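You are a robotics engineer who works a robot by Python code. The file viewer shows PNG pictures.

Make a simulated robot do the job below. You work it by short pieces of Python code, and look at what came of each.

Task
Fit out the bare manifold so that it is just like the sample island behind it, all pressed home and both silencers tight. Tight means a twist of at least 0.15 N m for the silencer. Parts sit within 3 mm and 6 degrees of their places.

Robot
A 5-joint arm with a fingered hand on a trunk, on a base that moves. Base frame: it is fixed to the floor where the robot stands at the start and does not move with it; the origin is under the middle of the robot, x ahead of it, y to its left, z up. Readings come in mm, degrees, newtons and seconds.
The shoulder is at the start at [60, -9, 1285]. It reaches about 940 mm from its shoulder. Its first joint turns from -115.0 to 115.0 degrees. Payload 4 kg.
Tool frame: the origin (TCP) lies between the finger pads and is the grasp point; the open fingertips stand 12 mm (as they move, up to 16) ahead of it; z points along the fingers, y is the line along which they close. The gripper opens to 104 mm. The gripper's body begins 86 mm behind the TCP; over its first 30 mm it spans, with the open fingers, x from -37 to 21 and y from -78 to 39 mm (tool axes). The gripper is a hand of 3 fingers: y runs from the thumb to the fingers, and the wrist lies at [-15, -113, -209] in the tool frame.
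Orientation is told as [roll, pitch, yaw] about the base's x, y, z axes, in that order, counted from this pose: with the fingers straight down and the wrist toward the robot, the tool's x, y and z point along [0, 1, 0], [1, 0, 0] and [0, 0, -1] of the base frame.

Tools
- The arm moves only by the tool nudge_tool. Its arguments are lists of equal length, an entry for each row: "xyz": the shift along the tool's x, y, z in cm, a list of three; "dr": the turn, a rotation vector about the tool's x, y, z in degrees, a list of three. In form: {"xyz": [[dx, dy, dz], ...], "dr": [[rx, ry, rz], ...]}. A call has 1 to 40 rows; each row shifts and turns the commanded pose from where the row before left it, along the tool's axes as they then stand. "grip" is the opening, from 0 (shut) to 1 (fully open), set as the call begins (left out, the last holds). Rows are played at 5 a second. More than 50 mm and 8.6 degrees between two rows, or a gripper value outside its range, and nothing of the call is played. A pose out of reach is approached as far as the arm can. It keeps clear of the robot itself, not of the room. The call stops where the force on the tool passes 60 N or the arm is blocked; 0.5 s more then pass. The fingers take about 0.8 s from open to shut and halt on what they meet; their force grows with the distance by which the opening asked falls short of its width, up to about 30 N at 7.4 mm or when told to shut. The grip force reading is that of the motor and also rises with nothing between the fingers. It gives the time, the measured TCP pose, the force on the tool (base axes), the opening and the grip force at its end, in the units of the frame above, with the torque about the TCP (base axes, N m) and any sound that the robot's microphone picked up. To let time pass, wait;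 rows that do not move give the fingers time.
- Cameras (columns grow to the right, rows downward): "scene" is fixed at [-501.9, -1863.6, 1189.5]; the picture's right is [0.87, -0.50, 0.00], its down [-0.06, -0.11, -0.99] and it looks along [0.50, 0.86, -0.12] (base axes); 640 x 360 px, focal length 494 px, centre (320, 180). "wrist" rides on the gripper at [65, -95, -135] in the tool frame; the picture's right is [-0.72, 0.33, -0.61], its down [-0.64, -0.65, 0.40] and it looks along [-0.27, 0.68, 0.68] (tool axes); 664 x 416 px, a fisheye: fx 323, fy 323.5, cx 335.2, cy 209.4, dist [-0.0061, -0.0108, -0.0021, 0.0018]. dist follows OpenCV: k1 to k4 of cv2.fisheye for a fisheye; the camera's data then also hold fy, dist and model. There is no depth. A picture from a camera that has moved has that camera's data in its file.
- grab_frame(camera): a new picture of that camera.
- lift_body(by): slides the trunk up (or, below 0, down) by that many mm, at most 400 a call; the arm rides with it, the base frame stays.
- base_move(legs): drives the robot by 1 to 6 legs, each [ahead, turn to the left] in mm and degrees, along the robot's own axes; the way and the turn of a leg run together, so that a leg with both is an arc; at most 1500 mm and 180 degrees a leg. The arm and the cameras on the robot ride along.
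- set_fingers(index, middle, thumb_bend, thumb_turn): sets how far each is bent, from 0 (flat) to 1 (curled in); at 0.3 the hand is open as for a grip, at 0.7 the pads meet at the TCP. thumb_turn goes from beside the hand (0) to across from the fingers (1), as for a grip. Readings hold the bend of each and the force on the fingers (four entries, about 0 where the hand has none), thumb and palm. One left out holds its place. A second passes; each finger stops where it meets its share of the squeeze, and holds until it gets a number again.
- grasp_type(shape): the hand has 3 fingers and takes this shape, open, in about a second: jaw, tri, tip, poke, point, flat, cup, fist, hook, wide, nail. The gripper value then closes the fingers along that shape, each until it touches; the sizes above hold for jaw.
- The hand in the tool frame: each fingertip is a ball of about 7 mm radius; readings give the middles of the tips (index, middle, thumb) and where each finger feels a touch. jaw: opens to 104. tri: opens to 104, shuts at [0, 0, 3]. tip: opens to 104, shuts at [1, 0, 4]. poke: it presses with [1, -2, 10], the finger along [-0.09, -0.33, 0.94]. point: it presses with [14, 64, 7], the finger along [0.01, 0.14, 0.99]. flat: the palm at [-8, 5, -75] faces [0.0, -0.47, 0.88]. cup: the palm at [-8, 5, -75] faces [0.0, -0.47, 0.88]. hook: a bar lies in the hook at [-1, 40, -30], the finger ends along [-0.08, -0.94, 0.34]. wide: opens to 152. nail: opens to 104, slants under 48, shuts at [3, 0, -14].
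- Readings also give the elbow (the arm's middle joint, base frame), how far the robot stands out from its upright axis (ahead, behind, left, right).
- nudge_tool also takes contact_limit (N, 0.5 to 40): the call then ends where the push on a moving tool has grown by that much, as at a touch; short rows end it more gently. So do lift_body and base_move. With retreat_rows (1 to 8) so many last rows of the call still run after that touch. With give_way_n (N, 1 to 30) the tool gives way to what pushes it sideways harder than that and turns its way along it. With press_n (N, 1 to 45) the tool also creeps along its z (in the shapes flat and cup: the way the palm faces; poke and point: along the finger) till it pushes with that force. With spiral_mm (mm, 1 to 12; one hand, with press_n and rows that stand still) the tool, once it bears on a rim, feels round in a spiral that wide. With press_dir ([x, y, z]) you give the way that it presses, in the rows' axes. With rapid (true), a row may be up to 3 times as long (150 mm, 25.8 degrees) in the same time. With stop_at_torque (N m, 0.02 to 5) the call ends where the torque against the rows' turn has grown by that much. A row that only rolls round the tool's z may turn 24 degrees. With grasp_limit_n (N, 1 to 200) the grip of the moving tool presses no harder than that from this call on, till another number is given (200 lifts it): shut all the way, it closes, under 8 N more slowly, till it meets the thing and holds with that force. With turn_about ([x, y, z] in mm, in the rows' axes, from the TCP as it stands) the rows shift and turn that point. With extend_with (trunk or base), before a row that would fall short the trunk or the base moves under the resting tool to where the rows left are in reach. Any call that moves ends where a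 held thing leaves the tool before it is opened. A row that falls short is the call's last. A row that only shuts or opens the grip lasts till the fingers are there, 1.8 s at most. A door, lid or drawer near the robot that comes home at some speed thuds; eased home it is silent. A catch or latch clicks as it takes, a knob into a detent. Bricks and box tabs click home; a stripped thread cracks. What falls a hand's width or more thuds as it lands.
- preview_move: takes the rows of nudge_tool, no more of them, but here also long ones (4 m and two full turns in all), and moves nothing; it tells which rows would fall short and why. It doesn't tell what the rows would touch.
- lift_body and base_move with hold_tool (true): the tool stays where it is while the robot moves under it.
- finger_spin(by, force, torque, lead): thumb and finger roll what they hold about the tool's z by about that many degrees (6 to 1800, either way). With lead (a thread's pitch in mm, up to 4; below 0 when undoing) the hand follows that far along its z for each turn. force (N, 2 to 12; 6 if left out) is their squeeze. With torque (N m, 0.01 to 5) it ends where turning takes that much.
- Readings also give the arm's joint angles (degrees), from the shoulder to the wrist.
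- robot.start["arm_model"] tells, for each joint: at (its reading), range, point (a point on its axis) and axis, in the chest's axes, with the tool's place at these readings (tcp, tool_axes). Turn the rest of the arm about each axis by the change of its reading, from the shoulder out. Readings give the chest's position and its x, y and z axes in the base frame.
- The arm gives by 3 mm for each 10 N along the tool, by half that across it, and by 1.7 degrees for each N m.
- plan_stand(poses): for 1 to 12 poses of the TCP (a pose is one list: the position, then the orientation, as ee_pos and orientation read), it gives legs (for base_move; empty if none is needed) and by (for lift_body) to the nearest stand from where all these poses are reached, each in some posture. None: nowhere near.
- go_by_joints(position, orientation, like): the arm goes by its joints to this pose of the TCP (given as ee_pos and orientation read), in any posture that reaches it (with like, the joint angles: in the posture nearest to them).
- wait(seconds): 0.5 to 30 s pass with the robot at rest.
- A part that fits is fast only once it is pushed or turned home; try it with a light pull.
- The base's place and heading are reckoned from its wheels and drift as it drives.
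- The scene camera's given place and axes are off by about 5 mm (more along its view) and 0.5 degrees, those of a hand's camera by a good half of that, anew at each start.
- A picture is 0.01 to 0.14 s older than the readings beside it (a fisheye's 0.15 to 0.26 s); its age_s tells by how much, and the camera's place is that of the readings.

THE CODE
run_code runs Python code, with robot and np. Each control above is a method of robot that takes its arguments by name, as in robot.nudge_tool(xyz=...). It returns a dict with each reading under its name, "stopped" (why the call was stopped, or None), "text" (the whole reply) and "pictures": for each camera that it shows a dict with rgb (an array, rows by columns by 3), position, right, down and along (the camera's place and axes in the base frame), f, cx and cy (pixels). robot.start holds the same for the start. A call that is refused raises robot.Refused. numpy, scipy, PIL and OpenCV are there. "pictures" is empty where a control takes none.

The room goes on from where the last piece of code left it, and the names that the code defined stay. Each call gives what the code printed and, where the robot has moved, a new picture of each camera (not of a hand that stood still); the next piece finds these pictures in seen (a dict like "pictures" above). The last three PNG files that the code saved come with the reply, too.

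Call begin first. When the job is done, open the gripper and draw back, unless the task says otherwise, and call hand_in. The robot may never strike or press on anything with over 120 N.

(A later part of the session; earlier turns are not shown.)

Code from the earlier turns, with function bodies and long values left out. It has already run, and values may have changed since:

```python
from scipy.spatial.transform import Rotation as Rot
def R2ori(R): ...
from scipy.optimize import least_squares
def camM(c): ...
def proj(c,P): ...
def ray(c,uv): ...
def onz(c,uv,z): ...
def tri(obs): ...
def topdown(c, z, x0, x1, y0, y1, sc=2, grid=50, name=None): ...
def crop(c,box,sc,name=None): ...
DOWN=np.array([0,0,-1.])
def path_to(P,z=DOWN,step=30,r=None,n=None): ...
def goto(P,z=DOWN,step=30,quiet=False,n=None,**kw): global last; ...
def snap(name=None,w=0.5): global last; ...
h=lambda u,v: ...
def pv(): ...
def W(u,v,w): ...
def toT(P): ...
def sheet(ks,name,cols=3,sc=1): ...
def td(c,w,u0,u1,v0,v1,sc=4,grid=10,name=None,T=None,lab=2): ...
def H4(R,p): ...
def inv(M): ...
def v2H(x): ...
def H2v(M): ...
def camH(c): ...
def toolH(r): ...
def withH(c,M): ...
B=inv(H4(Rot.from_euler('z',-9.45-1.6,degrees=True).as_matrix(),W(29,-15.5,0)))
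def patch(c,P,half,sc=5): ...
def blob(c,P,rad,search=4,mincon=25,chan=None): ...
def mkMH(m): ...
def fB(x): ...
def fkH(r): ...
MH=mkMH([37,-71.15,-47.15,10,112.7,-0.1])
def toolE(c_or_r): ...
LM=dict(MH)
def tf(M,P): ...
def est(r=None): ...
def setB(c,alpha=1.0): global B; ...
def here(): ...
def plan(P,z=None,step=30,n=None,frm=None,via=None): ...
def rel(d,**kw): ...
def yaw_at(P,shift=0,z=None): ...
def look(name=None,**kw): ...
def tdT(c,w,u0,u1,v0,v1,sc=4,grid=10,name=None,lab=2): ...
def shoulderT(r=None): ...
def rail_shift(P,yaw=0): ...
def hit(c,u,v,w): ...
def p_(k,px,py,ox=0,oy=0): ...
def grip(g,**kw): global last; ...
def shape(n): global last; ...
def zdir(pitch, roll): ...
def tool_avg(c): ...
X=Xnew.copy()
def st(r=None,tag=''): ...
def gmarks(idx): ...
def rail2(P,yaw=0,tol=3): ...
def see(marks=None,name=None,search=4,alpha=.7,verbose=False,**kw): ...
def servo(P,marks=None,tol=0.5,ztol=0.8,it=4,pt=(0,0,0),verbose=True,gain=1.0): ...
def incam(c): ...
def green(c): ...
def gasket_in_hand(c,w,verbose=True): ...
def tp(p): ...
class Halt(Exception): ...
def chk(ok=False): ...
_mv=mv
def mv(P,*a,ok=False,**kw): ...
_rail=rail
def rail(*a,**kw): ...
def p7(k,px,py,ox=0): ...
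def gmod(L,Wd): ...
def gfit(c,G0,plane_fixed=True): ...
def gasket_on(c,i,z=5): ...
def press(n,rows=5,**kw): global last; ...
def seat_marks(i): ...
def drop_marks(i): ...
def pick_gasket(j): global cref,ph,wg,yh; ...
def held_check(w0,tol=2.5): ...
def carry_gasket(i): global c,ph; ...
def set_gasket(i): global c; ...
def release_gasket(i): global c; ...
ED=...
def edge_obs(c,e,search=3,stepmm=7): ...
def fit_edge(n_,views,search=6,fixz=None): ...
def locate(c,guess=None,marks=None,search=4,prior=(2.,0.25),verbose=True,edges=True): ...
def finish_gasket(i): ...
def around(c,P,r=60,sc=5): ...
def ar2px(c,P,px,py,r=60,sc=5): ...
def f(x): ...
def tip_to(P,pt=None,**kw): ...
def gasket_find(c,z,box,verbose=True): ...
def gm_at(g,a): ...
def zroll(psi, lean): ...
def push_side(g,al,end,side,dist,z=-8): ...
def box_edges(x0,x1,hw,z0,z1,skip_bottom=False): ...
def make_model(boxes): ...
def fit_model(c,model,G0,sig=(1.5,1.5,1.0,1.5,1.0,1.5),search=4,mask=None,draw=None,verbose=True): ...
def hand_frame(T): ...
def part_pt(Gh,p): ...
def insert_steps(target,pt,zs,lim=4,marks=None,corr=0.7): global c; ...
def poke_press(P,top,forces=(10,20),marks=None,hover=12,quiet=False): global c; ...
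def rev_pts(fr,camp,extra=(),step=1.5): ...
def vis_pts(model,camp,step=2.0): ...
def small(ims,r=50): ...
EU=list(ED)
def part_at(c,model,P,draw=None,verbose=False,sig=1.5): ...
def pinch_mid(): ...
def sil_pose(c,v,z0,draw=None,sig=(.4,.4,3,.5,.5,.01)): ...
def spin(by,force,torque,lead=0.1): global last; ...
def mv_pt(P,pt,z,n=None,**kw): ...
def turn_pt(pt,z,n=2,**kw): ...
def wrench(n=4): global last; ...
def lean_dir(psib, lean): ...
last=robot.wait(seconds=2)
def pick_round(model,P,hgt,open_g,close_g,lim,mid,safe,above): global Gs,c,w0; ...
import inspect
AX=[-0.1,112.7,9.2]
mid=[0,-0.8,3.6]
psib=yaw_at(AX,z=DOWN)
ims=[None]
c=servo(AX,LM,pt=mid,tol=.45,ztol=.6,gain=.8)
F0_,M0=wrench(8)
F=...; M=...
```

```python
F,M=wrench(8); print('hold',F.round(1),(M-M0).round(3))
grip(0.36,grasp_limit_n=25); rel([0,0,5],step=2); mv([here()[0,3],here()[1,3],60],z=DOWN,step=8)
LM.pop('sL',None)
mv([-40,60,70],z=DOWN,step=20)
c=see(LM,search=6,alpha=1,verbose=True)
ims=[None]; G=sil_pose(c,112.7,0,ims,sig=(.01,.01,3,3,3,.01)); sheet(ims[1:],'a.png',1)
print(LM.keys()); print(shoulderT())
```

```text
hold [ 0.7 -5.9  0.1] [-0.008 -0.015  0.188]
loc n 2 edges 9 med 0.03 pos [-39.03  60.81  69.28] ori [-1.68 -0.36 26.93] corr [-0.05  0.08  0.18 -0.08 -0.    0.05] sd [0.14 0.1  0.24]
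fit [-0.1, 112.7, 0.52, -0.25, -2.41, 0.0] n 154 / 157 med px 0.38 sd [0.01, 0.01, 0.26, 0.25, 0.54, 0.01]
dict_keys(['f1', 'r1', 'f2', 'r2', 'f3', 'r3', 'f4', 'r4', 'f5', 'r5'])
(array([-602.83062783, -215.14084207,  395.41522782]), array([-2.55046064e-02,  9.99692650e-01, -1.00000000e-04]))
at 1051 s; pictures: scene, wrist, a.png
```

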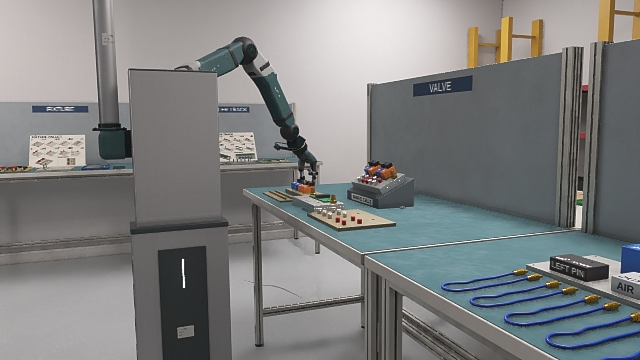

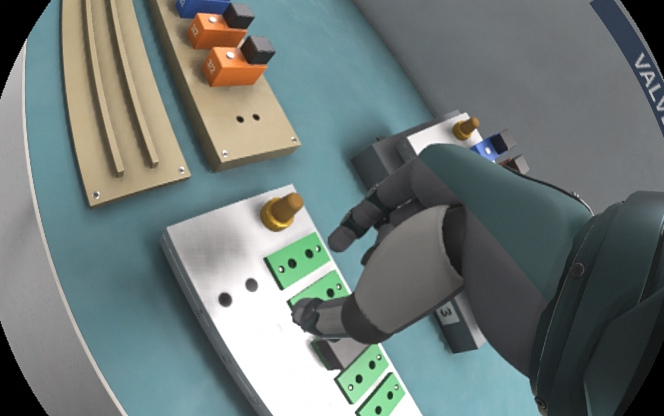

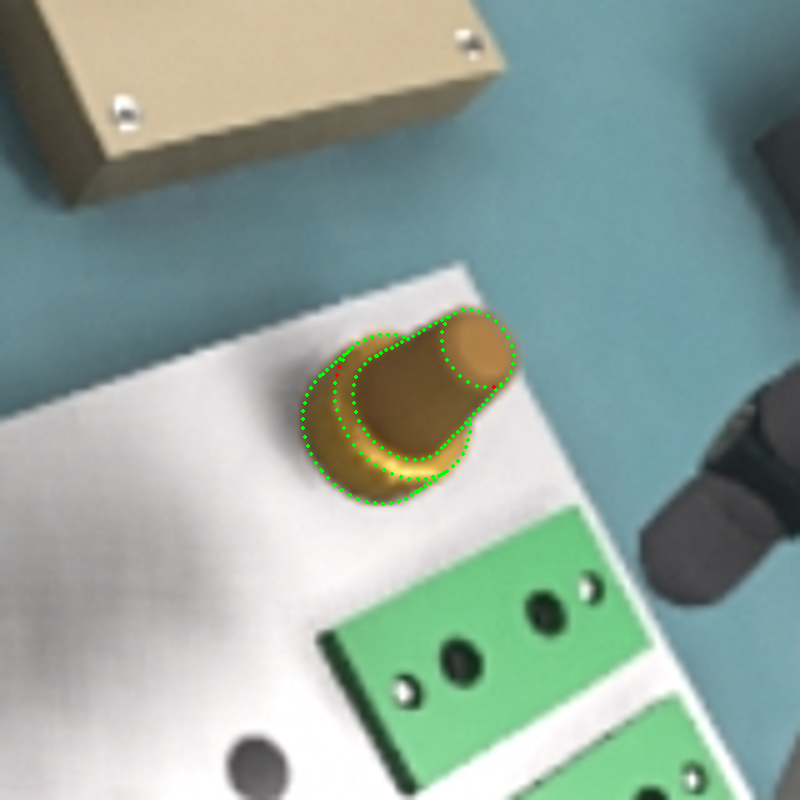

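```python
mv([0,113,60],z=DOWN,step=20); c=servo([-0.1,112.7,45],LM,pt=mid,tol=1,ztol=2,verbose=False)
tip_to([-0.1,112.7,12],pt=mid,step=4,contact_limit=3)
turn_pt(mid,lean_dir(psib,-4),n=3); c=servo(AX,LM,pt=mid,tol=.45,ztol=.6,gain=.8); F0_,M0=wrench(12); print(F0_,M0); st()
grip(0.08,grasp_limit_n=25); st(); F,M=wrench(); print('grip',F.round(1),(M-M0).round(3))
for ln in [-3,-2,-1,0,1,2,3,4,5,6]:
    turn_pt(mid,lean_dir(psib,ln)); F,M=wrench(5 if ln<0 else 10); print(ln,F.round(1),(M-M0).round(3),last['gripper_width'],last['grip_force'],last.get('heard'),R2ori(here()[:3,:3]).round(1))
    if (M-M0)[2]>0.215 or np.linalg.norm(F)>15: break
F,M=wrench(10); print('hold',F.round(1),(M-M0).round(3))
```

```text
servo n 0 err [-0.09  1.75 -3.27] ori [-5.56  0.05 34.73]
  servo n 0 err [ 0.17  0.43 -0.48] ori [-5.75  0.13 35.08]
[ 0.15325252 -0.0493336  -0.025     ] [-0.01166029 -0.00091828 -0.01166667]
 pos [  0.2 113.2  13.1] ori [-5.5  0.1 35.1] F [ 0.4 -0.1 -0.2] w 40.0 gf 0.1 ff [0.1, 0.0, 0.0, 0.0, 0.0, 0.1]  
 pos [ -0.7 113.8  12.7] ori [-5.5  0.1 35.1] F [-0.6 -0.1  0.2] w 21.6 gf 25.0 ff [20.0, 0.1, 0.0, 0.0, 21.8, 0.1]  {'touch': [[4.0, 11.7, 3.5], None, [0.6, -13.3, 2.3]]}
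grip [-1.   0.6 -0.1] [0.036 0.025 0.139]
-3 [ 1.6 -2.5 -1.9] [ 0.017 -0.033  0.148] 19.7 25.3 None [-4.6  0.  33.9]
-2 [-0.4 -5.3  0.1] [-0.    -0.001  0.212] 19.8 24.6 None [-3.5  0.  32.6]
-1 [ 1.3 14.5  5.3] [-0.062 -0.022 -0.05 ] 6.3 1.3 None [-2.4 -0.6 30.9]
hold [-0.1 12.2  3.9] [ 0.038  0.035 -0.082]
at 1084 s; pictures: scene, wrist
```

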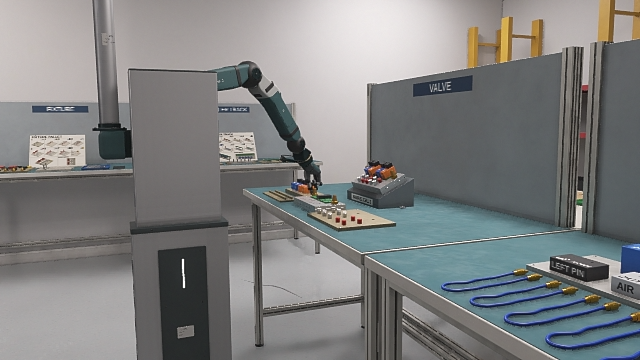

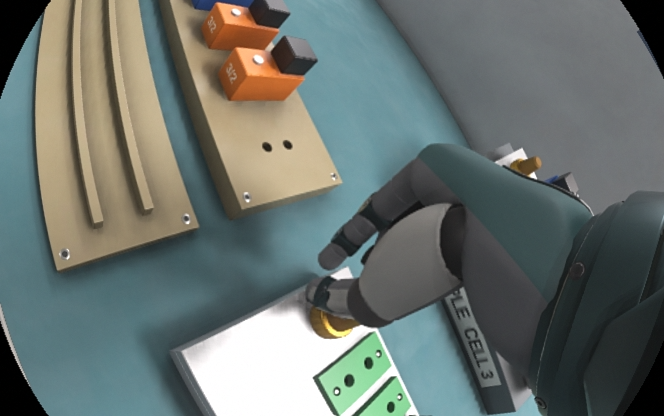

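```python
print(last['text']); st()
c=see(LM,search=9,alpha=0,verbose=True)
for i in (0,2): print(tf(c['T'],last['fingertips'][i]).round(1))
ims=[None]; G=sil_pose(c,112.7,0,ims,sig=(.01,.01,3,3,3,.01)); sheet(ims[1:],'a.png',1)
```

```text
clock: 1084.3
ee_pos: [537.4, -29.5, 906.8]
orientation: [-2.3, -0.5, 22.2]
ft_force: [2.7, 16.7, 0.9]
mean force: [3.43, 16.48, 1.59]
moment: [0.05, 0.03, -0.11]
gripper_width: 9.6
grip_force: 0.0
shape: tip
bend: [0.65, 0.93, 0.65, 1.0]
finger forces: [0.1, 0.0, 0.0, 0.1, 16.3, 0.1]
fingertips: [[0.9, 11.0, 3.4], [-8.9, -3.5, -46.6], [-2.1, -11.6, 1.9]]
touch: [-, -, [-7.8, -14.4, 5.1]]
joint angles: [63.6, 68.7, 0.0, 73.8, 0.0, -0.1, -3.7]
elbow: [199.2, -161.6, 1373.6]
trunk travel left (down, up): [-798.0, 192.0]
robot x, y, heading: [-119.1, -329.2, 82.9]
stands out: [421.0, 286.0, 326.0, 659.0]
chest position: [-117.6, -326.6, 1286.0]
chest axes: [[0.1248, 0.9922, -0.0016], [-0.9922, 0.1248, 0.0001], [0.0003, 0.0016, 1.0]]
 pos [  2.4 119.4  16.8] ori [-2.3 -0.5 30.8] F [ 0.9 16.8  1.6] w 9.6 gf 0.0 ff [0.1, 0.0, 0.0, 0.1, 16.3, 0.1]  {'touch': [None, None, [-7.8, -14.4, 5.1]]}
loc n 0 edges 8 med 0.03 pos [  2.52 119.56  16.62] ori [-2.77 -0.38 30.67] corr [-0.18 -0.54 -0.35 -0.47 -0.14 -0.12] sd [0.08 0.07 0.14]
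[ 11.6 125.8  13.2]
[ -6.3 111.8  14.7]
fit [-0.1, 112.7, -1.32, -0.37, -2.44, -0.0] n 94 / 155 med px 0.54 sd [0.01, 0.01, 0.3, 0.24, 0.71, 0.01]
at 1085 s; pictures: scene, wrist, a.png
```

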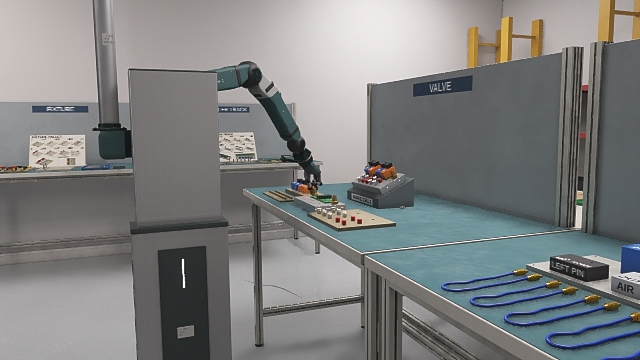

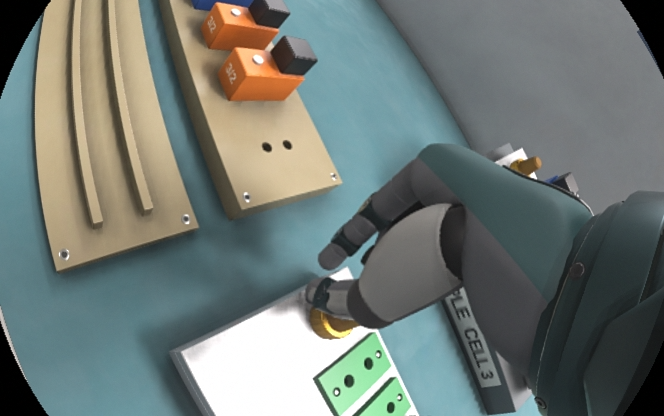

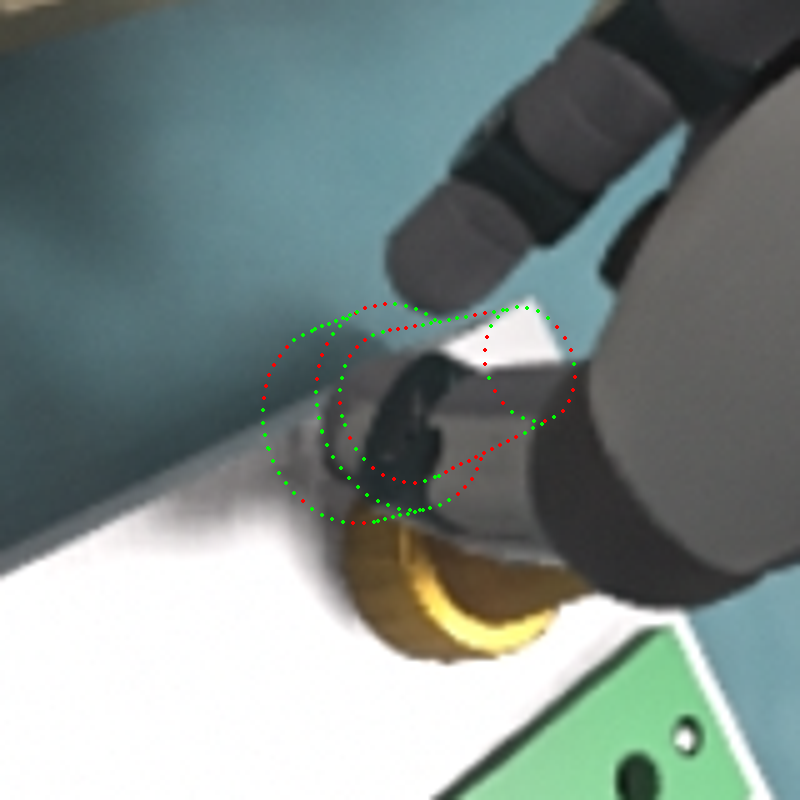

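```python
rel([-1,7,2],step=2,ok=True); st()
rel([-1,6,3],step=2,ok=True); st()
```

```text
pos [  4.6 122.   18.9] ori [-2.2 -0.9 30.7] F [ 2.1 12.3  0.7] w 9.3 gf 0.1 ff [0.0, 0.1, 0.0, 0.0, 11.3, 0.0] STOP stopped in row 2: the held thing left the tool; the commanded pose is now the measured one {'touch': [None, None, [-9.1, -18.0, 5.6]]}
 pos [  4.6 122.1  18.9] ori [-2.2 -0.9 30.7] F [ 2.1 12.3  0.7] w 9.3 gf 0.1 ff [0.0, 0.1, 0.0, 0.0, 11.3, 0.0] STOP stopped in row 2: the held thing left the tool; the commanded pose is now the measured one {'touch': [None, None, [-9.1, -18.0, 5.6]]}
 pos [  1.9 122.4  19. ] ori [-2.2 -0.7 30.9] F [-0.3  0.2  0.2] w 9.9 gf 0.1 ff [0.0, 0.0, 0.0, 0.0, 0.0, 0.1]
at 1087 s; pictures: scene, wrist
```

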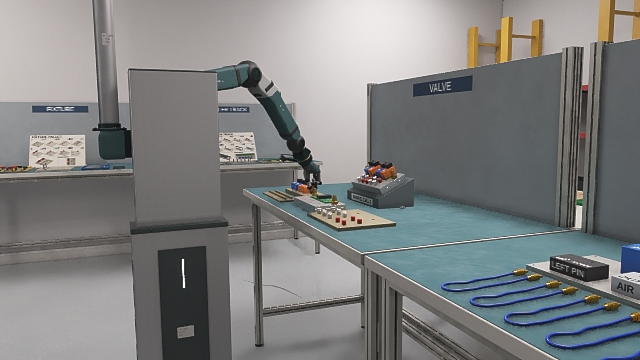

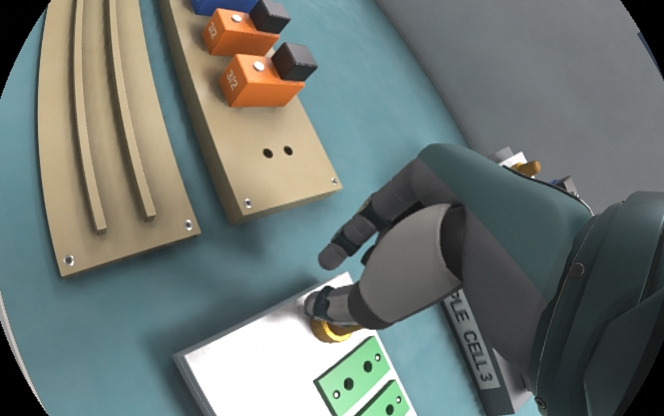

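```python
rel([-1,5,3],step=2,contact_limit=3); rel([0,0,45],step=5); st()
grip(0.36)
mv([-40,60,70],z=DOWN,step=20)
c=look('w.png')
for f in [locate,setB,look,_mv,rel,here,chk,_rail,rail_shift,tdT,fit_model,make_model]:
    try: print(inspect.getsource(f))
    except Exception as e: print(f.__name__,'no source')
print(ED); print(EU); print(MH); print(LM)
```

```text
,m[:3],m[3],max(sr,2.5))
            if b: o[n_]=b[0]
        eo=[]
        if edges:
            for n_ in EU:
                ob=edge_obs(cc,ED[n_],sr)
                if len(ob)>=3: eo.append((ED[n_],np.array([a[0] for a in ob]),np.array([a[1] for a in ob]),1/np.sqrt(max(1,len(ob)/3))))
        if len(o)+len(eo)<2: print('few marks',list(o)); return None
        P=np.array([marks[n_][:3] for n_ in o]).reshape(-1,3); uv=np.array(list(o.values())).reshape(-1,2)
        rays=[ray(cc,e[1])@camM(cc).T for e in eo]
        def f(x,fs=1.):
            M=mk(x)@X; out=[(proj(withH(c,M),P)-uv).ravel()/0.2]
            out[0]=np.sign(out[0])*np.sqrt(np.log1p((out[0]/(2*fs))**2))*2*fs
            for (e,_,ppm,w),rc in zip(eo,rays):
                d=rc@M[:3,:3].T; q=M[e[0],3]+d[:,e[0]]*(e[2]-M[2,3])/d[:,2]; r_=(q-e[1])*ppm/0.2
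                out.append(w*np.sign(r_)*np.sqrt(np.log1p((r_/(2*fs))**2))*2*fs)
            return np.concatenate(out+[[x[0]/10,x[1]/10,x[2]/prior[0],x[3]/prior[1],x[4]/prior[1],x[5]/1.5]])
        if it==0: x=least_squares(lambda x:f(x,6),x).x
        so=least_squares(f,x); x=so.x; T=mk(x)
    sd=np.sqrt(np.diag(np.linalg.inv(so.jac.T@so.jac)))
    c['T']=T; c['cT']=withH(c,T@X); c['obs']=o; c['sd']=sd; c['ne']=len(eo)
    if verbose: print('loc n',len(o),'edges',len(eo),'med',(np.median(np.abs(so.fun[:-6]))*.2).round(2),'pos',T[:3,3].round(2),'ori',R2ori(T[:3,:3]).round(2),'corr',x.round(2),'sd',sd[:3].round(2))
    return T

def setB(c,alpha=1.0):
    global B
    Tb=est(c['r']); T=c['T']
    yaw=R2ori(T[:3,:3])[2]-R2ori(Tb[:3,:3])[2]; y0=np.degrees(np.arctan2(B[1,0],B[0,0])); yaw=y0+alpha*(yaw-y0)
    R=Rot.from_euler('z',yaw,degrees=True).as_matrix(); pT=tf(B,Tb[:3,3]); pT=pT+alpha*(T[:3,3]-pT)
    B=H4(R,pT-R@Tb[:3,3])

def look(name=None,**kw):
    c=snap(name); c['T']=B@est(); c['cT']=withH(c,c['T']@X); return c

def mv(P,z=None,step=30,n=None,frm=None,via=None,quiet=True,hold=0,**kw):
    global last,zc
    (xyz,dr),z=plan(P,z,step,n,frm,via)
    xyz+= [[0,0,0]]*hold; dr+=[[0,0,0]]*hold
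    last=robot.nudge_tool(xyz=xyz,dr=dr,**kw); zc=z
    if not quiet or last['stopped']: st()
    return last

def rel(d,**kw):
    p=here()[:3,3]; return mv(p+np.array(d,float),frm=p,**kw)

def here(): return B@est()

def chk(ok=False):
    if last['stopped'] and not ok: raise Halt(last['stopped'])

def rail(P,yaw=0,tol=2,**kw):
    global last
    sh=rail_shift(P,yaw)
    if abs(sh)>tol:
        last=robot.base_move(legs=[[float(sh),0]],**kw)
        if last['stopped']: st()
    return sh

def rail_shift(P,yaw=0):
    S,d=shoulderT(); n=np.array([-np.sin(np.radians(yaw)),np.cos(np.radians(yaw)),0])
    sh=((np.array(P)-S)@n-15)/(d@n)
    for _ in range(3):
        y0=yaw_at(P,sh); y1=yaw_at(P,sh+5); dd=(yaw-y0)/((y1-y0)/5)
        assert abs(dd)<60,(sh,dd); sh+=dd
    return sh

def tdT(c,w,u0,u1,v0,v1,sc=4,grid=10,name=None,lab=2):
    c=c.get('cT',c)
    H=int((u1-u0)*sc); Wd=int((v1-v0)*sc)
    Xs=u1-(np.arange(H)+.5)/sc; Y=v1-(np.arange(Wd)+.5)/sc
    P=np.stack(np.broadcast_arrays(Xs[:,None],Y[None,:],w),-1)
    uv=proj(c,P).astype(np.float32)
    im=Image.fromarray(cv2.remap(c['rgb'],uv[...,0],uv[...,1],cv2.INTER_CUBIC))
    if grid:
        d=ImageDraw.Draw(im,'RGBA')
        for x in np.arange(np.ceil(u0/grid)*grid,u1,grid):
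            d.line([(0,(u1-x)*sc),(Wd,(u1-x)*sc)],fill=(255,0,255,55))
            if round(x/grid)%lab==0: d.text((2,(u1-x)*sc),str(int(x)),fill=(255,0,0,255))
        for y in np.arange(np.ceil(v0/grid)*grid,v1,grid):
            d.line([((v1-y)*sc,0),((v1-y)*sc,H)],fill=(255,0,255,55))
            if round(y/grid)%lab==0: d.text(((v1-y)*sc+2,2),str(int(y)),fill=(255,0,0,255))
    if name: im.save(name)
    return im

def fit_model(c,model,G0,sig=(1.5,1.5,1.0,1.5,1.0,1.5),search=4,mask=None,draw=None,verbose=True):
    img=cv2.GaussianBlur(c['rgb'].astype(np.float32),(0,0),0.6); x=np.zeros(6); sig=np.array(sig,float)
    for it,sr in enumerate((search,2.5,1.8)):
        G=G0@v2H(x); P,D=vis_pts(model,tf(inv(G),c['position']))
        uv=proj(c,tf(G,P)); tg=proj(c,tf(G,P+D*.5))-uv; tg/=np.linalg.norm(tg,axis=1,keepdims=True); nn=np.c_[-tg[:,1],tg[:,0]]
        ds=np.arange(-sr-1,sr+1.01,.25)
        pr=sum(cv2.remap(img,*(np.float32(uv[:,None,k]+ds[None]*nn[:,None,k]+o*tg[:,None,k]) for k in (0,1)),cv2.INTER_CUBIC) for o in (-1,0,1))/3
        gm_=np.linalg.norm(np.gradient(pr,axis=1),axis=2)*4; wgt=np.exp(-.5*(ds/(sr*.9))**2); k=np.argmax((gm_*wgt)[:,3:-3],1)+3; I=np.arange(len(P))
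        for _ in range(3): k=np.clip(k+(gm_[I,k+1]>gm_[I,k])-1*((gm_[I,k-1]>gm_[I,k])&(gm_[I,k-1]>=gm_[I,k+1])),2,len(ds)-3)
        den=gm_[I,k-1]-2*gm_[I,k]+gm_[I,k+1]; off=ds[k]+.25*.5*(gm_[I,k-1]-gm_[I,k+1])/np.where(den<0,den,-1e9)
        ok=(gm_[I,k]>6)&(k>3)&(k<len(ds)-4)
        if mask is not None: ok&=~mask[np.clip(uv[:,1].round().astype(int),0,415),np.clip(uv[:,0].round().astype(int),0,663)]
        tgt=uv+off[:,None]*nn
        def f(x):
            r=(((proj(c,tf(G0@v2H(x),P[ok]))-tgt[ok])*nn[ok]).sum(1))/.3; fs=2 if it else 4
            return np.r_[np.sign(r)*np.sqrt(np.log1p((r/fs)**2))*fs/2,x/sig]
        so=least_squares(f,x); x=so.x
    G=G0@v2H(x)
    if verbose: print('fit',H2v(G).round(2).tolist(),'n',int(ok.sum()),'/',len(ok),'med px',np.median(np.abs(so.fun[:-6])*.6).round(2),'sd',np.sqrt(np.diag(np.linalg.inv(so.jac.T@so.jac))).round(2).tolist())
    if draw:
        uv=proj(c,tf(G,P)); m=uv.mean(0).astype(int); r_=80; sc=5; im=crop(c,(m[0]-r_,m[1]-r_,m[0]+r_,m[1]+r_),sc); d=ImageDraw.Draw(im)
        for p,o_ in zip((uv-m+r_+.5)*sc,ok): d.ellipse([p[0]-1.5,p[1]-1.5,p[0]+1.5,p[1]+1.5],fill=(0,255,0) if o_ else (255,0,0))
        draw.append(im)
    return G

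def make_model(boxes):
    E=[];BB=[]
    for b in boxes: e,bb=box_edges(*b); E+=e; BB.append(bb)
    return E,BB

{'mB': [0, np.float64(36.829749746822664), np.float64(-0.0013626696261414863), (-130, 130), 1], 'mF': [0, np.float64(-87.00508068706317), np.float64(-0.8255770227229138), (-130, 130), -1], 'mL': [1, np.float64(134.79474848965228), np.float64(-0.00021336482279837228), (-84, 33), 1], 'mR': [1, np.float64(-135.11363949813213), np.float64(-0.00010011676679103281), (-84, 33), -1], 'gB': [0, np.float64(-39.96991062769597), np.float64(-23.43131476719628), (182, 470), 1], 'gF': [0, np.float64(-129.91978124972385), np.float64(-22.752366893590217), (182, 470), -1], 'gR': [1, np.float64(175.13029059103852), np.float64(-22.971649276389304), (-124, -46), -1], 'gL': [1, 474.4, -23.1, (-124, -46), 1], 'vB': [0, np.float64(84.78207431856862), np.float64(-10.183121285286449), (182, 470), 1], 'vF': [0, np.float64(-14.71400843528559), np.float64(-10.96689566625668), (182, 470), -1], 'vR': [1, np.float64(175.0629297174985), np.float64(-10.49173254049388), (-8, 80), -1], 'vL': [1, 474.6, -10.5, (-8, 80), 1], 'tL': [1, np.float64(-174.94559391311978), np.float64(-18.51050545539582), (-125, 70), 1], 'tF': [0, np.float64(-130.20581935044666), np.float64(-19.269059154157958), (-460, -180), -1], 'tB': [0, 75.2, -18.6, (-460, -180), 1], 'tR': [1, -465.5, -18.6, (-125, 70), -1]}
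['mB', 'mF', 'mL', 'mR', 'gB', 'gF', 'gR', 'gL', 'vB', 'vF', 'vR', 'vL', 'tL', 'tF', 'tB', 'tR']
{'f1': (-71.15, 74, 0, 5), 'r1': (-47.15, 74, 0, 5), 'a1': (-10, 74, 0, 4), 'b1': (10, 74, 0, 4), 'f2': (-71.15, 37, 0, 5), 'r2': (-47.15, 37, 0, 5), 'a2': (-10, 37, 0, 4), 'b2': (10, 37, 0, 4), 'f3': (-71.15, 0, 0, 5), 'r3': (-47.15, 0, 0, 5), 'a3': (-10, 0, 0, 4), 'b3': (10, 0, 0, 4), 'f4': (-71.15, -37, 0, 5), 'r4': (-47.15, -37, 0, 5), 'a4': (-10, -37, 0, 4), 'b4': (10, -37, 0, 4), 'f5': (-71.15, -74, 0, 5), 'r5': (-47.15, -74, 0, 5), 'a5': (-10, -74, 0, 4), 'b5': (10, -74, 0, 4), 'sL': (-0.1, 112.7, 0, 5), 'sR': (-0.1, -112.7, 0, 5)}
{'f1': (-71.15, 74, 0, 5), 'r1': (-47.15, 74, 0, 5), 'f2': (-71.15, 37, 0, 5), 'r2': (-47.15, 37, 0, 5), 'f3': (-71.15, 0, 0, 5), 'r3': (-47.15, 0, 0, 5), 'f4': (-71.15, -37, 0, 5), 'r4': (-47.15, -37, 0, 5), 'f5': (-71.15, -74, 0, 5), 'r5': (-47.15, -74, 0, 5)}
at 1093 s; pictures: scene, wrist
```

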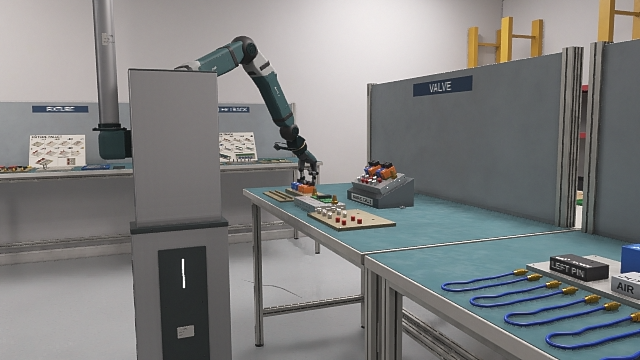

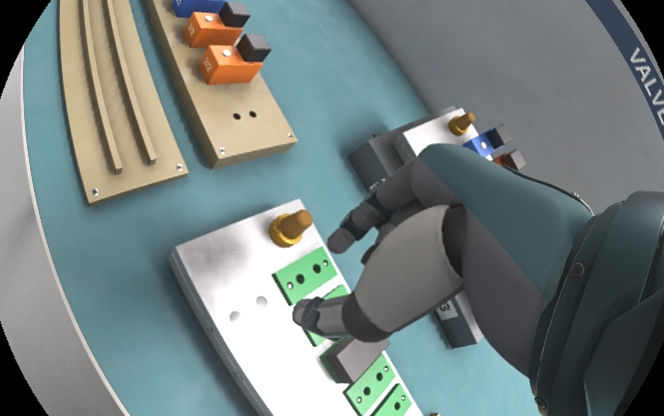

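```python
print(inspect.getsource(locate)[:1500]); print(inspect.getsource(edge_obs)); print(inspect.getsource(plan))
EUall=list(EU); EU=[e for e in EUall if e[0]!='m']
c=see({},search=6,alpha=1,verbose=True)
tdT(c,0,-110,60,-150,190,sc=4,name='a.png');
```

```text
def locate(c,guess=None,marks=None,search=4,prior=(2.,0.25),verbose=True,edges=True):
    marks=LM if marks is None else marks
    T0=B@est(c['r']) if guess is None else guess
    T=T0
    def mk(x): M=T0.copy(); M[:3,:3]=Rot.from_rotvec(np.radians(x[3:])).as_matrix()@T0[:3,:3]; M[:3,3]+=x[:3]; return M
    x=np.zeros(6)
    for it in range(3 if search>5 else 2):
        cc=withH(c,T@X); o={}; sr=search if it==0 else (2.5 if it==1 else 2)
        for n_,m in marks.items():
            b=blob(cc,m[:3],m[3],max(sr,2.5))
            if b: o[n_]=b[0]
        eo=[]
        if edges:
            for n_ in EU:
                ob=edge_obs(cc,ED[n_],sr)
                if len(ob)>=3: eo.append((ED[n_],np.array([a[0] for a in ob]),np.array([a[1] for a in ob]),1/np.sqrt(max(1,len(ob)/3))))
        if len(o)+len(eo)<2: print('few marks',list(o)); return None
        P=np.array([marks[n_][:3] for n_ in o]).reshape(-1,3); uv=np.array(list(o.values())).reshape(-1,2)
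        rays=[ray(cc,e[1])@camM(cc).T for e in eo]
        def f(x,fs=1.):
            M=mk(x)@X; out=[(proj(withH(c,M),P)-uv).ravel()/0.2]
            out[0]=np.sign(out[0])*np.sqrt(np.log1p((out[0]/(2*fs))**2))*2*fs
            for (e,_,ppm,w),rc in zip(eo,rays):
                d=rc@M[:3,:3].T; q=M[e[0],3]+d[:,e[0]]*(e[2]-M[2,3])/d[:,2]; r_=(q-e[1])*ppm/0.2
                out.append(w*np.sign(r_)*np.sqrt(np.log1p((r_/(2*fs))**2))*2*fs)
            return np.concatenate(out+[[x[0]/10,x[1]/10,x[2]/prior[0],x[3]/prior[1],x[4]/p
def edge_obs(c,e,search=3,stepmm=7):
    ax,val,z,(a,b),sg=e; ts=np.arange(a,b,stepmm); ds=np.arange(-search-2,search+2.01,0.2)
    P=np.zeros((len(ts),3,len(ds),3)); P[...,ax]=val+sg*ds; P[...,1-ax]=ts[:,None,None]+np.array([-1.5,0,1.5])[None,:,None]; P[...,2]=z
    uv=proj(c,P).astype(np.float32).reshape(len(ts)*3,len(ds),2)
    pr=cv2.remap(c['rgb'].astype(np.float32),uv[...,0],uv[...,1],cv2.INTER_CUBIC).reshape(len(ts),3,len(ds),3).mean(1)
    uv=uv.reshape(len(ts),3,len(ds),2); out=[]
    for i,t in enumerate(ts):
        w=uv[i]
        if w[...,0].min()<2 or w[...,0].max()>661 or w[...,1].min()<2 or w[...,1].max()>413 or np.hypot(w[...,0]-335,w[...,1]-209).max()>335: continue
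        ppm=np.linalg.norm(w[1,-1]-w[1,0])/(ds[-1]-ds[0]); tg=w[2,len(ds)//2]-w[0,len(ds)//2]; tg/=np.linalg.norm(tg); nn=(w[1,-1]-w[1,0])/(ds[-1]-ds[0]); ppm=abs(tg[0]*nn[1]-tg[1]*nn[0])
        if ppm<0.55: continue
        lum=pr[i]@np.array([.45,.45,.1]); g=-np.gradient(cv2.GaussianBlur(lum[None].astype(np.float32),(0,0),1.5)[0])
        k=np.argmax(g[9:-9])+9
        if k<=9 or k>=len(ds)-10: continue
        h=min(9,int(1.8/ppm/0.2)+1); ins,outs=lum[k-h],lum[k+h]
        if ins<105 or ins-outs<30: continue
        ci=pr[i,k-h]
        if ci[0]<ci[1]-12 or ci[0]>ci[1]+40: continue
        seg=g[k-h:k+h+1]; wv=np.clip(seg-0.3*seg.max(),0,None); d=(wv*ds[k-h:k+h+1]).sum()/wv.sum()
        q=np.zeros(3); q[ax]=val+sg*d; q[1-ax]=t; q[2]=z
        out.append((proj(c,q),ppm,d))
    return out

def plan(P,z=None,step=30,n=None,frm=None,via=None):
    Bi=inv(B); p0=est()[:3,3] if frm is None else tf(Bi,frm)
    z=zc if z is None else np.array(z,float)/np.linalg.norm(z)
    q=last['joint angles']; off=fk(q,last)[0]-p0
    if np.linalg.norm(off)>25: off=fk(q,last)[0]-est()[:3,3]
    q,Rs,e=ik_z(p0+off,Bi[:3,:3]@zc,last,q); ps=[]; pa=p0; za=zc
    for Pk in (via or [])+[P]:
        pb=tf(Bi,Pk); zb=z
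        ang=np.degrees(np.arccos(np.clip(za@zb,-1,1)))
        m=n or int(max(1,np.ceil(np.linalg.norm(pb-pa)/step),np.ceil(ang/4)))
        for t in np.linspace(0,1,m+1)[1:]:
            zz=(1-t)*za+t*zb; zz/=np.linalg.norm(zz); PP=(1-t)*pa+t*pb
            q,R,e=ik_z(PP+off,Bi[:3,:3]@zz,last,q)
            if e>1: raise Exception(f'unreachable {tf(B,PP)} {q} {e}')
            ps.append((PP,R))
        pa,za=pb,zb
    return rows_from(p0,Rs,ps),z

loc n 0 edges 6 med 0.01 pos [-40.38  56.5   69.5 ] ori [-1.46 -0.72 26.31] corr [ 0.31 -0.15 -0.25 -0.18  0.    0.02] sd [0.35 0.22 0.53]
at 1093 s; pictures: scene, wrist, a.png
```

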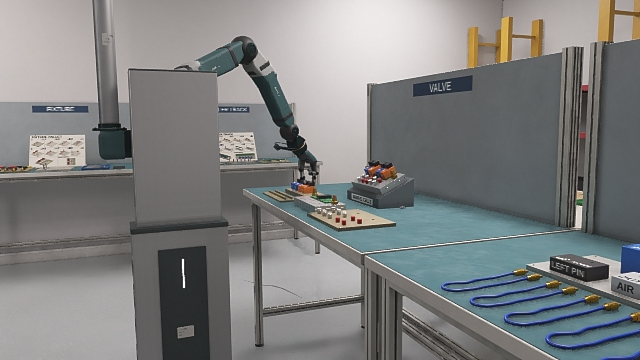

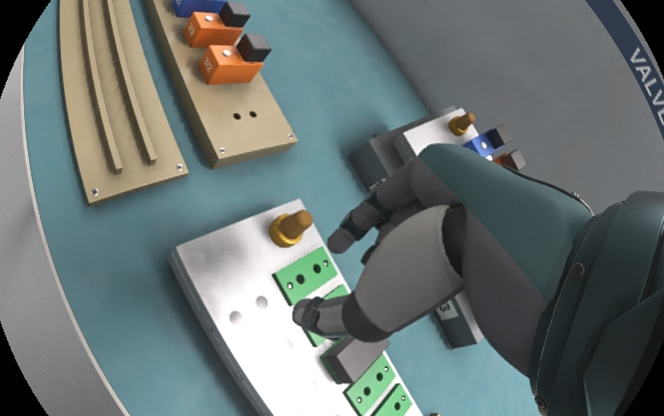

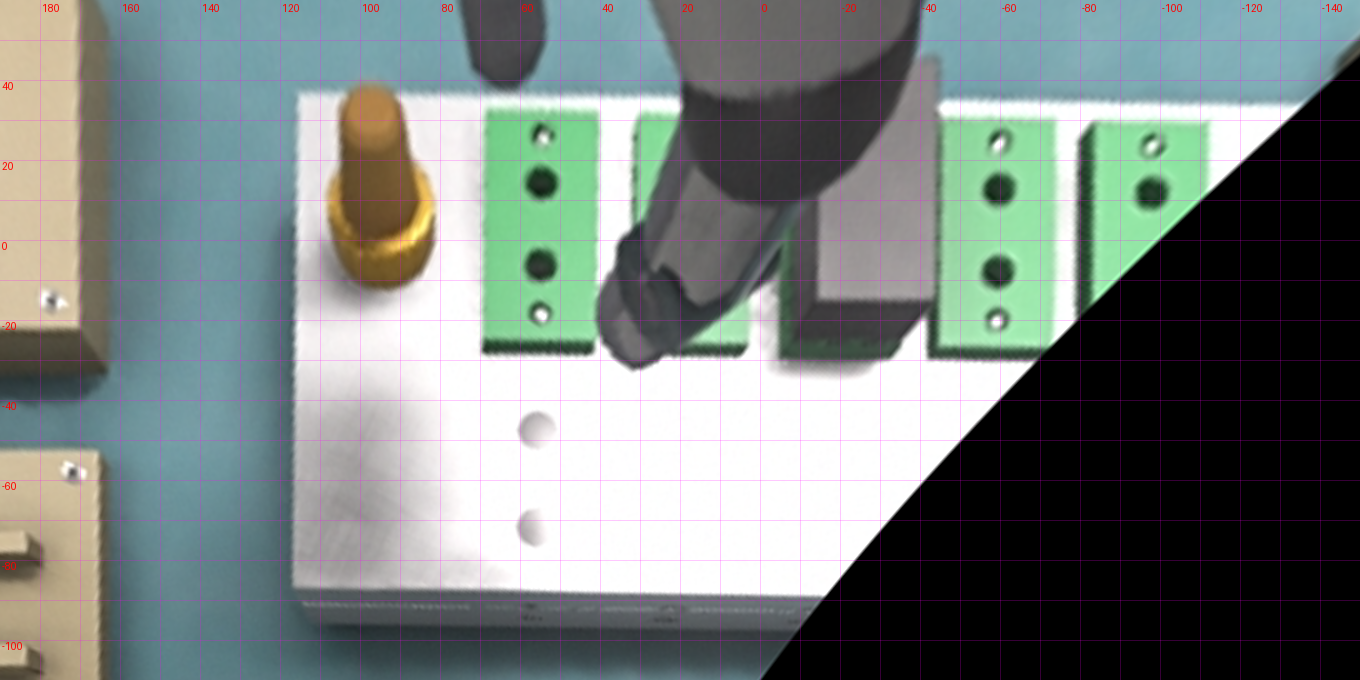

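```python
EU=list(EUall)
# FT: old table frame -> new manifold frame
Mo=H4(Rot.from_euler('z',-0.7,degrees=True).as_matrix(),[-1.4,-18.3,0])   # manifold pose in the old frame (first guess)
FT=inv(Mo); B=FT@B
def planar(p): return H4(Rot.from_euler('z',p[2],degrees=True).as_matrix(),[p[0],p[1],0])
def locate(c,guess=None,marks=None,search=4,prior=(2.,0.25),verbose=True,edges=True,ftsig=(.02,.02,.005)):
    marks=LM if marks is None else marks
    T0=B@est(c['r']) if guess is None else guess
    T=T0
    def mk(x): M=T0.copy(); M[:3,:3]=Rot.from_rotvec(np.radians(x[3:6])).as_matrix()@T0[:3,:3]; M[:3,3]+=x[:3]; return M
    x=np.zeros(9); ftsig=np.array(ftsig)
    for it in range(3 if search>5 else 2):
        cc=withH(c,T@X); ct=withH(c,inv(planar(x[6:])@FT)@T@X); o={}; sr=search if it==0 else (2.5 if it==1 else 2)
        for n_,m in marks.items():
            b=blob(cc,m[:3],m[3],max(sr,2.5))
            if b: o[n_]=b[0]
        eo=[];en=[]
        if edges:
            for n_ in EU:
                ob=edge_obs(cc if n_[0]=='m' else ct,ED[n_],sr)
                if len(ob)>=3: eo.append((ED[n_],np.array([a[0] for a in ob]),np.array([a[1] for a in ob]),1/np.sqrt(max(1,len(ob)/3)))); en.append(n_)
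        if len(o)+len(eo)<2: print('few marks',list(o)); return None
        P=np.array([marks[n_][:3] for n_ in o]).reshape(-1,3); uv=np.array(list(o.values())).reshape(-1,2)
        rays=[ray(cc,e[1])@camM(cc).T for e in eo]
        def f(x,fs=1.,raw=False):
            Mm=mk(x)@X; Mt=inv(planar(x[6:])@FT)@Mm; out=[(proj(withH(c,Mm),P)-uv).ravel()/0.2]; rw={n_:(out[0][2*i:2*i+2]*.2).round(2).tolist() for i,n_ in enumerate(o)} if raw else None
            out[0]=np.sign(out[0])*np.sqrt(np.log1p((out[0]/(2*fs))**2))*2*fs
            for n_,(e,_,ppm,w),rc in zip(en,eo,rays):
                M=Mm if n_[0]=='m' else Mt
                d=rc@M[:3,:3].T; q=M[e[0],3]+d[:,e[0]]*(e[2]-M[2,3])/d[:,2]; r_=(q-e[1])*ppm/0.2
                if raw: rw[n_]=(round(float(np.median(q-e[1])),2),len(q))
                out.append(w*np.sign(r_)*np.sqrt(np.log1p((r_/(2*fs))**2))*2*fs)
            if raw: return rw
            return np.concatenate(out+[[x[0]/10,x[1]/10,x[2]/prior[0],x[3]/prior[1],x[4]/prior[1],x[5]/1.5],x[6:]/ftsig])
        if it==0: x=least_squares(lambda x:f(x,6),x).x
        so=least_squares(f,x); x=so.x; T=mk(x)
    cov=np.linalg.inv(so.jac.T@so.jac); sd=np.sqrt(np.diag(cov))
    c['T']=T; c['cT']=withH(c,T@X); c['obs']=o; c['sd']=sd; c['ne']=len(eo); c['ft']=(x[6:],cov[6:,6:]); c['res']=f(x,raw=True)
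    if verbose: print('loc n',len(o),'edges',en,'med',(np.median(np.abs(so.fun[:-9]))*.2).round(2),'pos',T[:3,3].round(2),'ori',R2ori(T[:3,:3]).round(2),'corr',x.round(2),'sd',sd[:3].round(2))
    return T
c=see(LM,search=6,alpha=1,verbose=True,ftsig=(3,3,1)); print(c['res'],np.sqrt(np.diag(c['ft'][1])))
FT=planar(c['ft'][0])@FT; PICS=[c]
for P in [(-100,60,60),(-100,-20,70),(-90,-120,70)]:
    mv(P,step=25); c=see(LM,search=4,alpha=1,verbose=True,ftsig=(3,3,1)); print(c['res'],np.sqrt(np.diag(c['ft'][1]))); PICS.append(c)
tdT(c,0,-110,60,-190,150,sc=4,name='a.png');
```

```text
loc n 0 edges ['mB', 'mF', 'mL', 'gB', 'gF', 'gR', 'vB', 'vF', 'vR'] med 0.02 pos [-39.88  74.97  69.65] ori [-1.5  -0.69 27.08] corr [ 0.27  0.67  0.18 -0.23  0.01  0.07  0.16  0.66  0.09] sd [0.15 0.14 0.35]
{'mB': (0.02, 23), 'mF': (-0.01, 18), 'mL': (0.01, 17), 'gB': (0.04, 34), 'gF': (-0.03, 29), 'gR': (-0.01, 12), 'vB': (-0.05, 14), 'vF': (-0.03, 31), 'vR': (0.01, 13)} [0.35916271 0.15617967 0.09915597]
loc n 6 edges ['mB', 'mF', 'mL', 'gB', 'gF', 'gR', 'vF', 'vR'] med 0.03 pos [-97.57  61.75  59.35] ori [-1.45 -0.98 28.31] corr [ 0.57 -0.28 -1.08 -0.14 -0.05  0.03  0.42 -0.1   0.02] sd [0.13 0.15 0.2 ]
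{'f1': [-0.03, 0.03], 'r1': [-0.05, -0.0], 'f3': [-0.1, -0.13], 'f4': [-0.02, 0.06], 'r4': [-0.01, 0.06], 'r5': [-0.05, -0.01], 'mB': (-0.1, 8), 'mF': (-0.07, 23), 'mL': (0.06, 17), 'gB': (0.1, 31), 'gF': (0.01, 30), 'gR': (-0.06, 12), 'vF': (-0.17, 29), 'vR': (0.03, 13)} [0.35400122 0.18649967 0.08340006]
loc n 7 edges ['mB', 'mF', 'mL', 'mR', 'gB', 'gF', 'gR', 'vF', 'vR', 'tL'] med 0.03 pos [-97.49 -21.01  72.01] ori [-1.42 -0.83 20.43] corr [-0.1   0.6   0.88 -0.1  -0.07  0.01  0.49  0.08  0.04] sd [0.13 0.14 0.14]
{'f1': [-0.07, -0.05], 'r1': [-0.05, 0.03], 'f2': [-0.04, 0.01], 'r2': [-0.04, 0.04], 'f3': [-0.02, 0.08], 'r3': [-0.07, 0.07], 'r4': [-0.07, 0.07], 'mB': (-0.32, 6), 'mF': (-0.03, 36), 'mL': (-0.01, 16), 'mR': (-0.02, 13), 'gB': (0.12, 20), 'gF': (-0.06, 22), 'gR': (-0.03, 12), 'vF': (-0.06, 17), 'vR': (0.11, 13), 'tL': (-0.02, 19)} [0.40866478 0.18785351 0.10538152]
loc n 10 edges ['mB', 'mF', 'mL', 'mR', 'gB', 'gR', 'vF', 'tL', 'tF'] med 0.03 pos [ -87.12 -121.41   70.75] ori [-1.41 -1.13  9.51] corr [-0.86 -0.46 -1.05  0.09 -0.02  0.08  0.28  0.06 -0.01] sd [0.19 0.12 0.24]
{'f1': [-0.01, -0.07], 'r1': [-0.08, -0.06], 'f2': [-0.02, -0.06], 'r2': [-0.05, 0.05], 'f3': [-0.0, -0.02], 'r3': [-0.05, 0.08], 'f4': [0.08, -0.02], 'r4': [0.01, 0.1], 'f5': [0.04, 0.16], 'r5': [0.02, 0.12], 'mB': (-0.06, 13), 'mF': (-0.04, 38), 'mL': (0.07, 14), 'mR': (-0.12, 14), 'gB': (0.03, 7), 'gR': (-0.02, 8), 'vF': (-0.06, 3), 'tL': (0.04, 16), 'tF': (-0.03, 7)} [0.11162882 0.17522561 0.05107278]
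at 1100 s; pictures: scene, wrist, a.png
```

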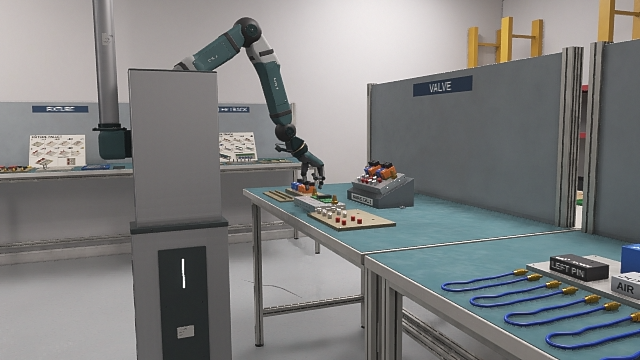

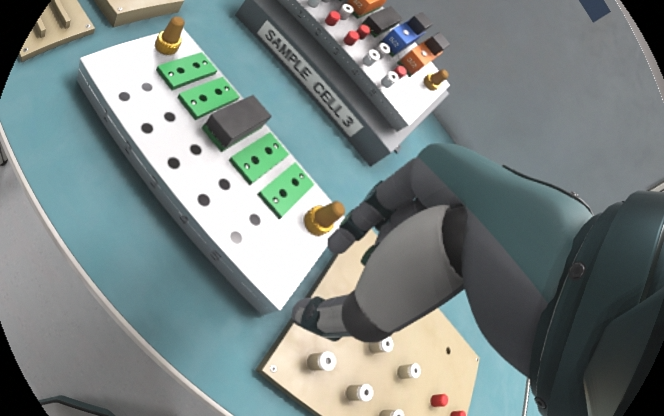

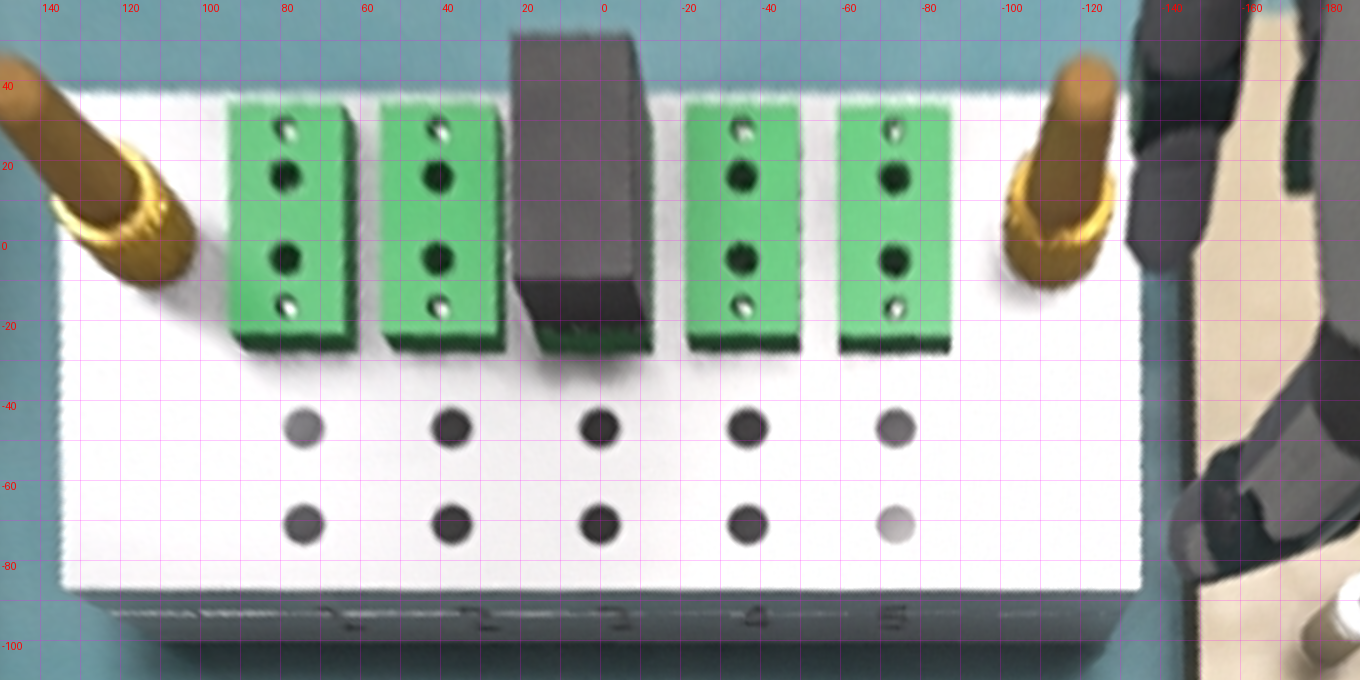

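```python
FT=planar([0.33,0.03,0.0])@FT; print('manifold in old frame',H2v(inv(FT)).round(2))
mv([-40,60,75],step=25); mv([0,112.7,70],step=25)
shape('tri'); grip(0.21); print(last['fingertips'],last['gripper_width']); grip(0.36); print(last['fingertips'],last['gripper_width'])
c=see(LM,search=4,alpha=1,verbose=True); print(c['res']); psib=yaw_at(AX,z=DOWN); print(psib)
```

```text
manifold in old frame [ -1.9  -18.98   0.     0.     0.    -0.79]
[[7.9, 15.3, 2.5], [-8.5, 15.7, 4.1], [0.4, -15.7, 2.7]] 21.8
[[9.1, 25.1, 3.3], [-9.1, 24.8, 4.6], [0.1, -26.4, 3.1]] 37.3
loc n 0 edges ['mB', 'mF', 'mL', 'gB', 'gF', 'gR', 'vB', 'vF', 'vR'] med 0.03 pos [  2.29 113.86  71.09] ori [-1.08 -0.78 27.97] corr [ 0.72 -0.    0.44 -0.26 -0.12 -0.14 -0.   -0.    0.  ] sd [0.14 0.11 0.2 ]
{'mB': (-0.02, 12), 'mF': (0.08, 8), 'mL': (0.03, 17), 'gB': (0.01, 41), 'gF': (-0.07, 22), 'gR': (0.0, 12), 'vB': (0.05, 14), 'vF': (-0.03, 38), 'vR': (-0.03, 13)}
26.695738500955084
at 1108 s; pictures: scene, wrist
```

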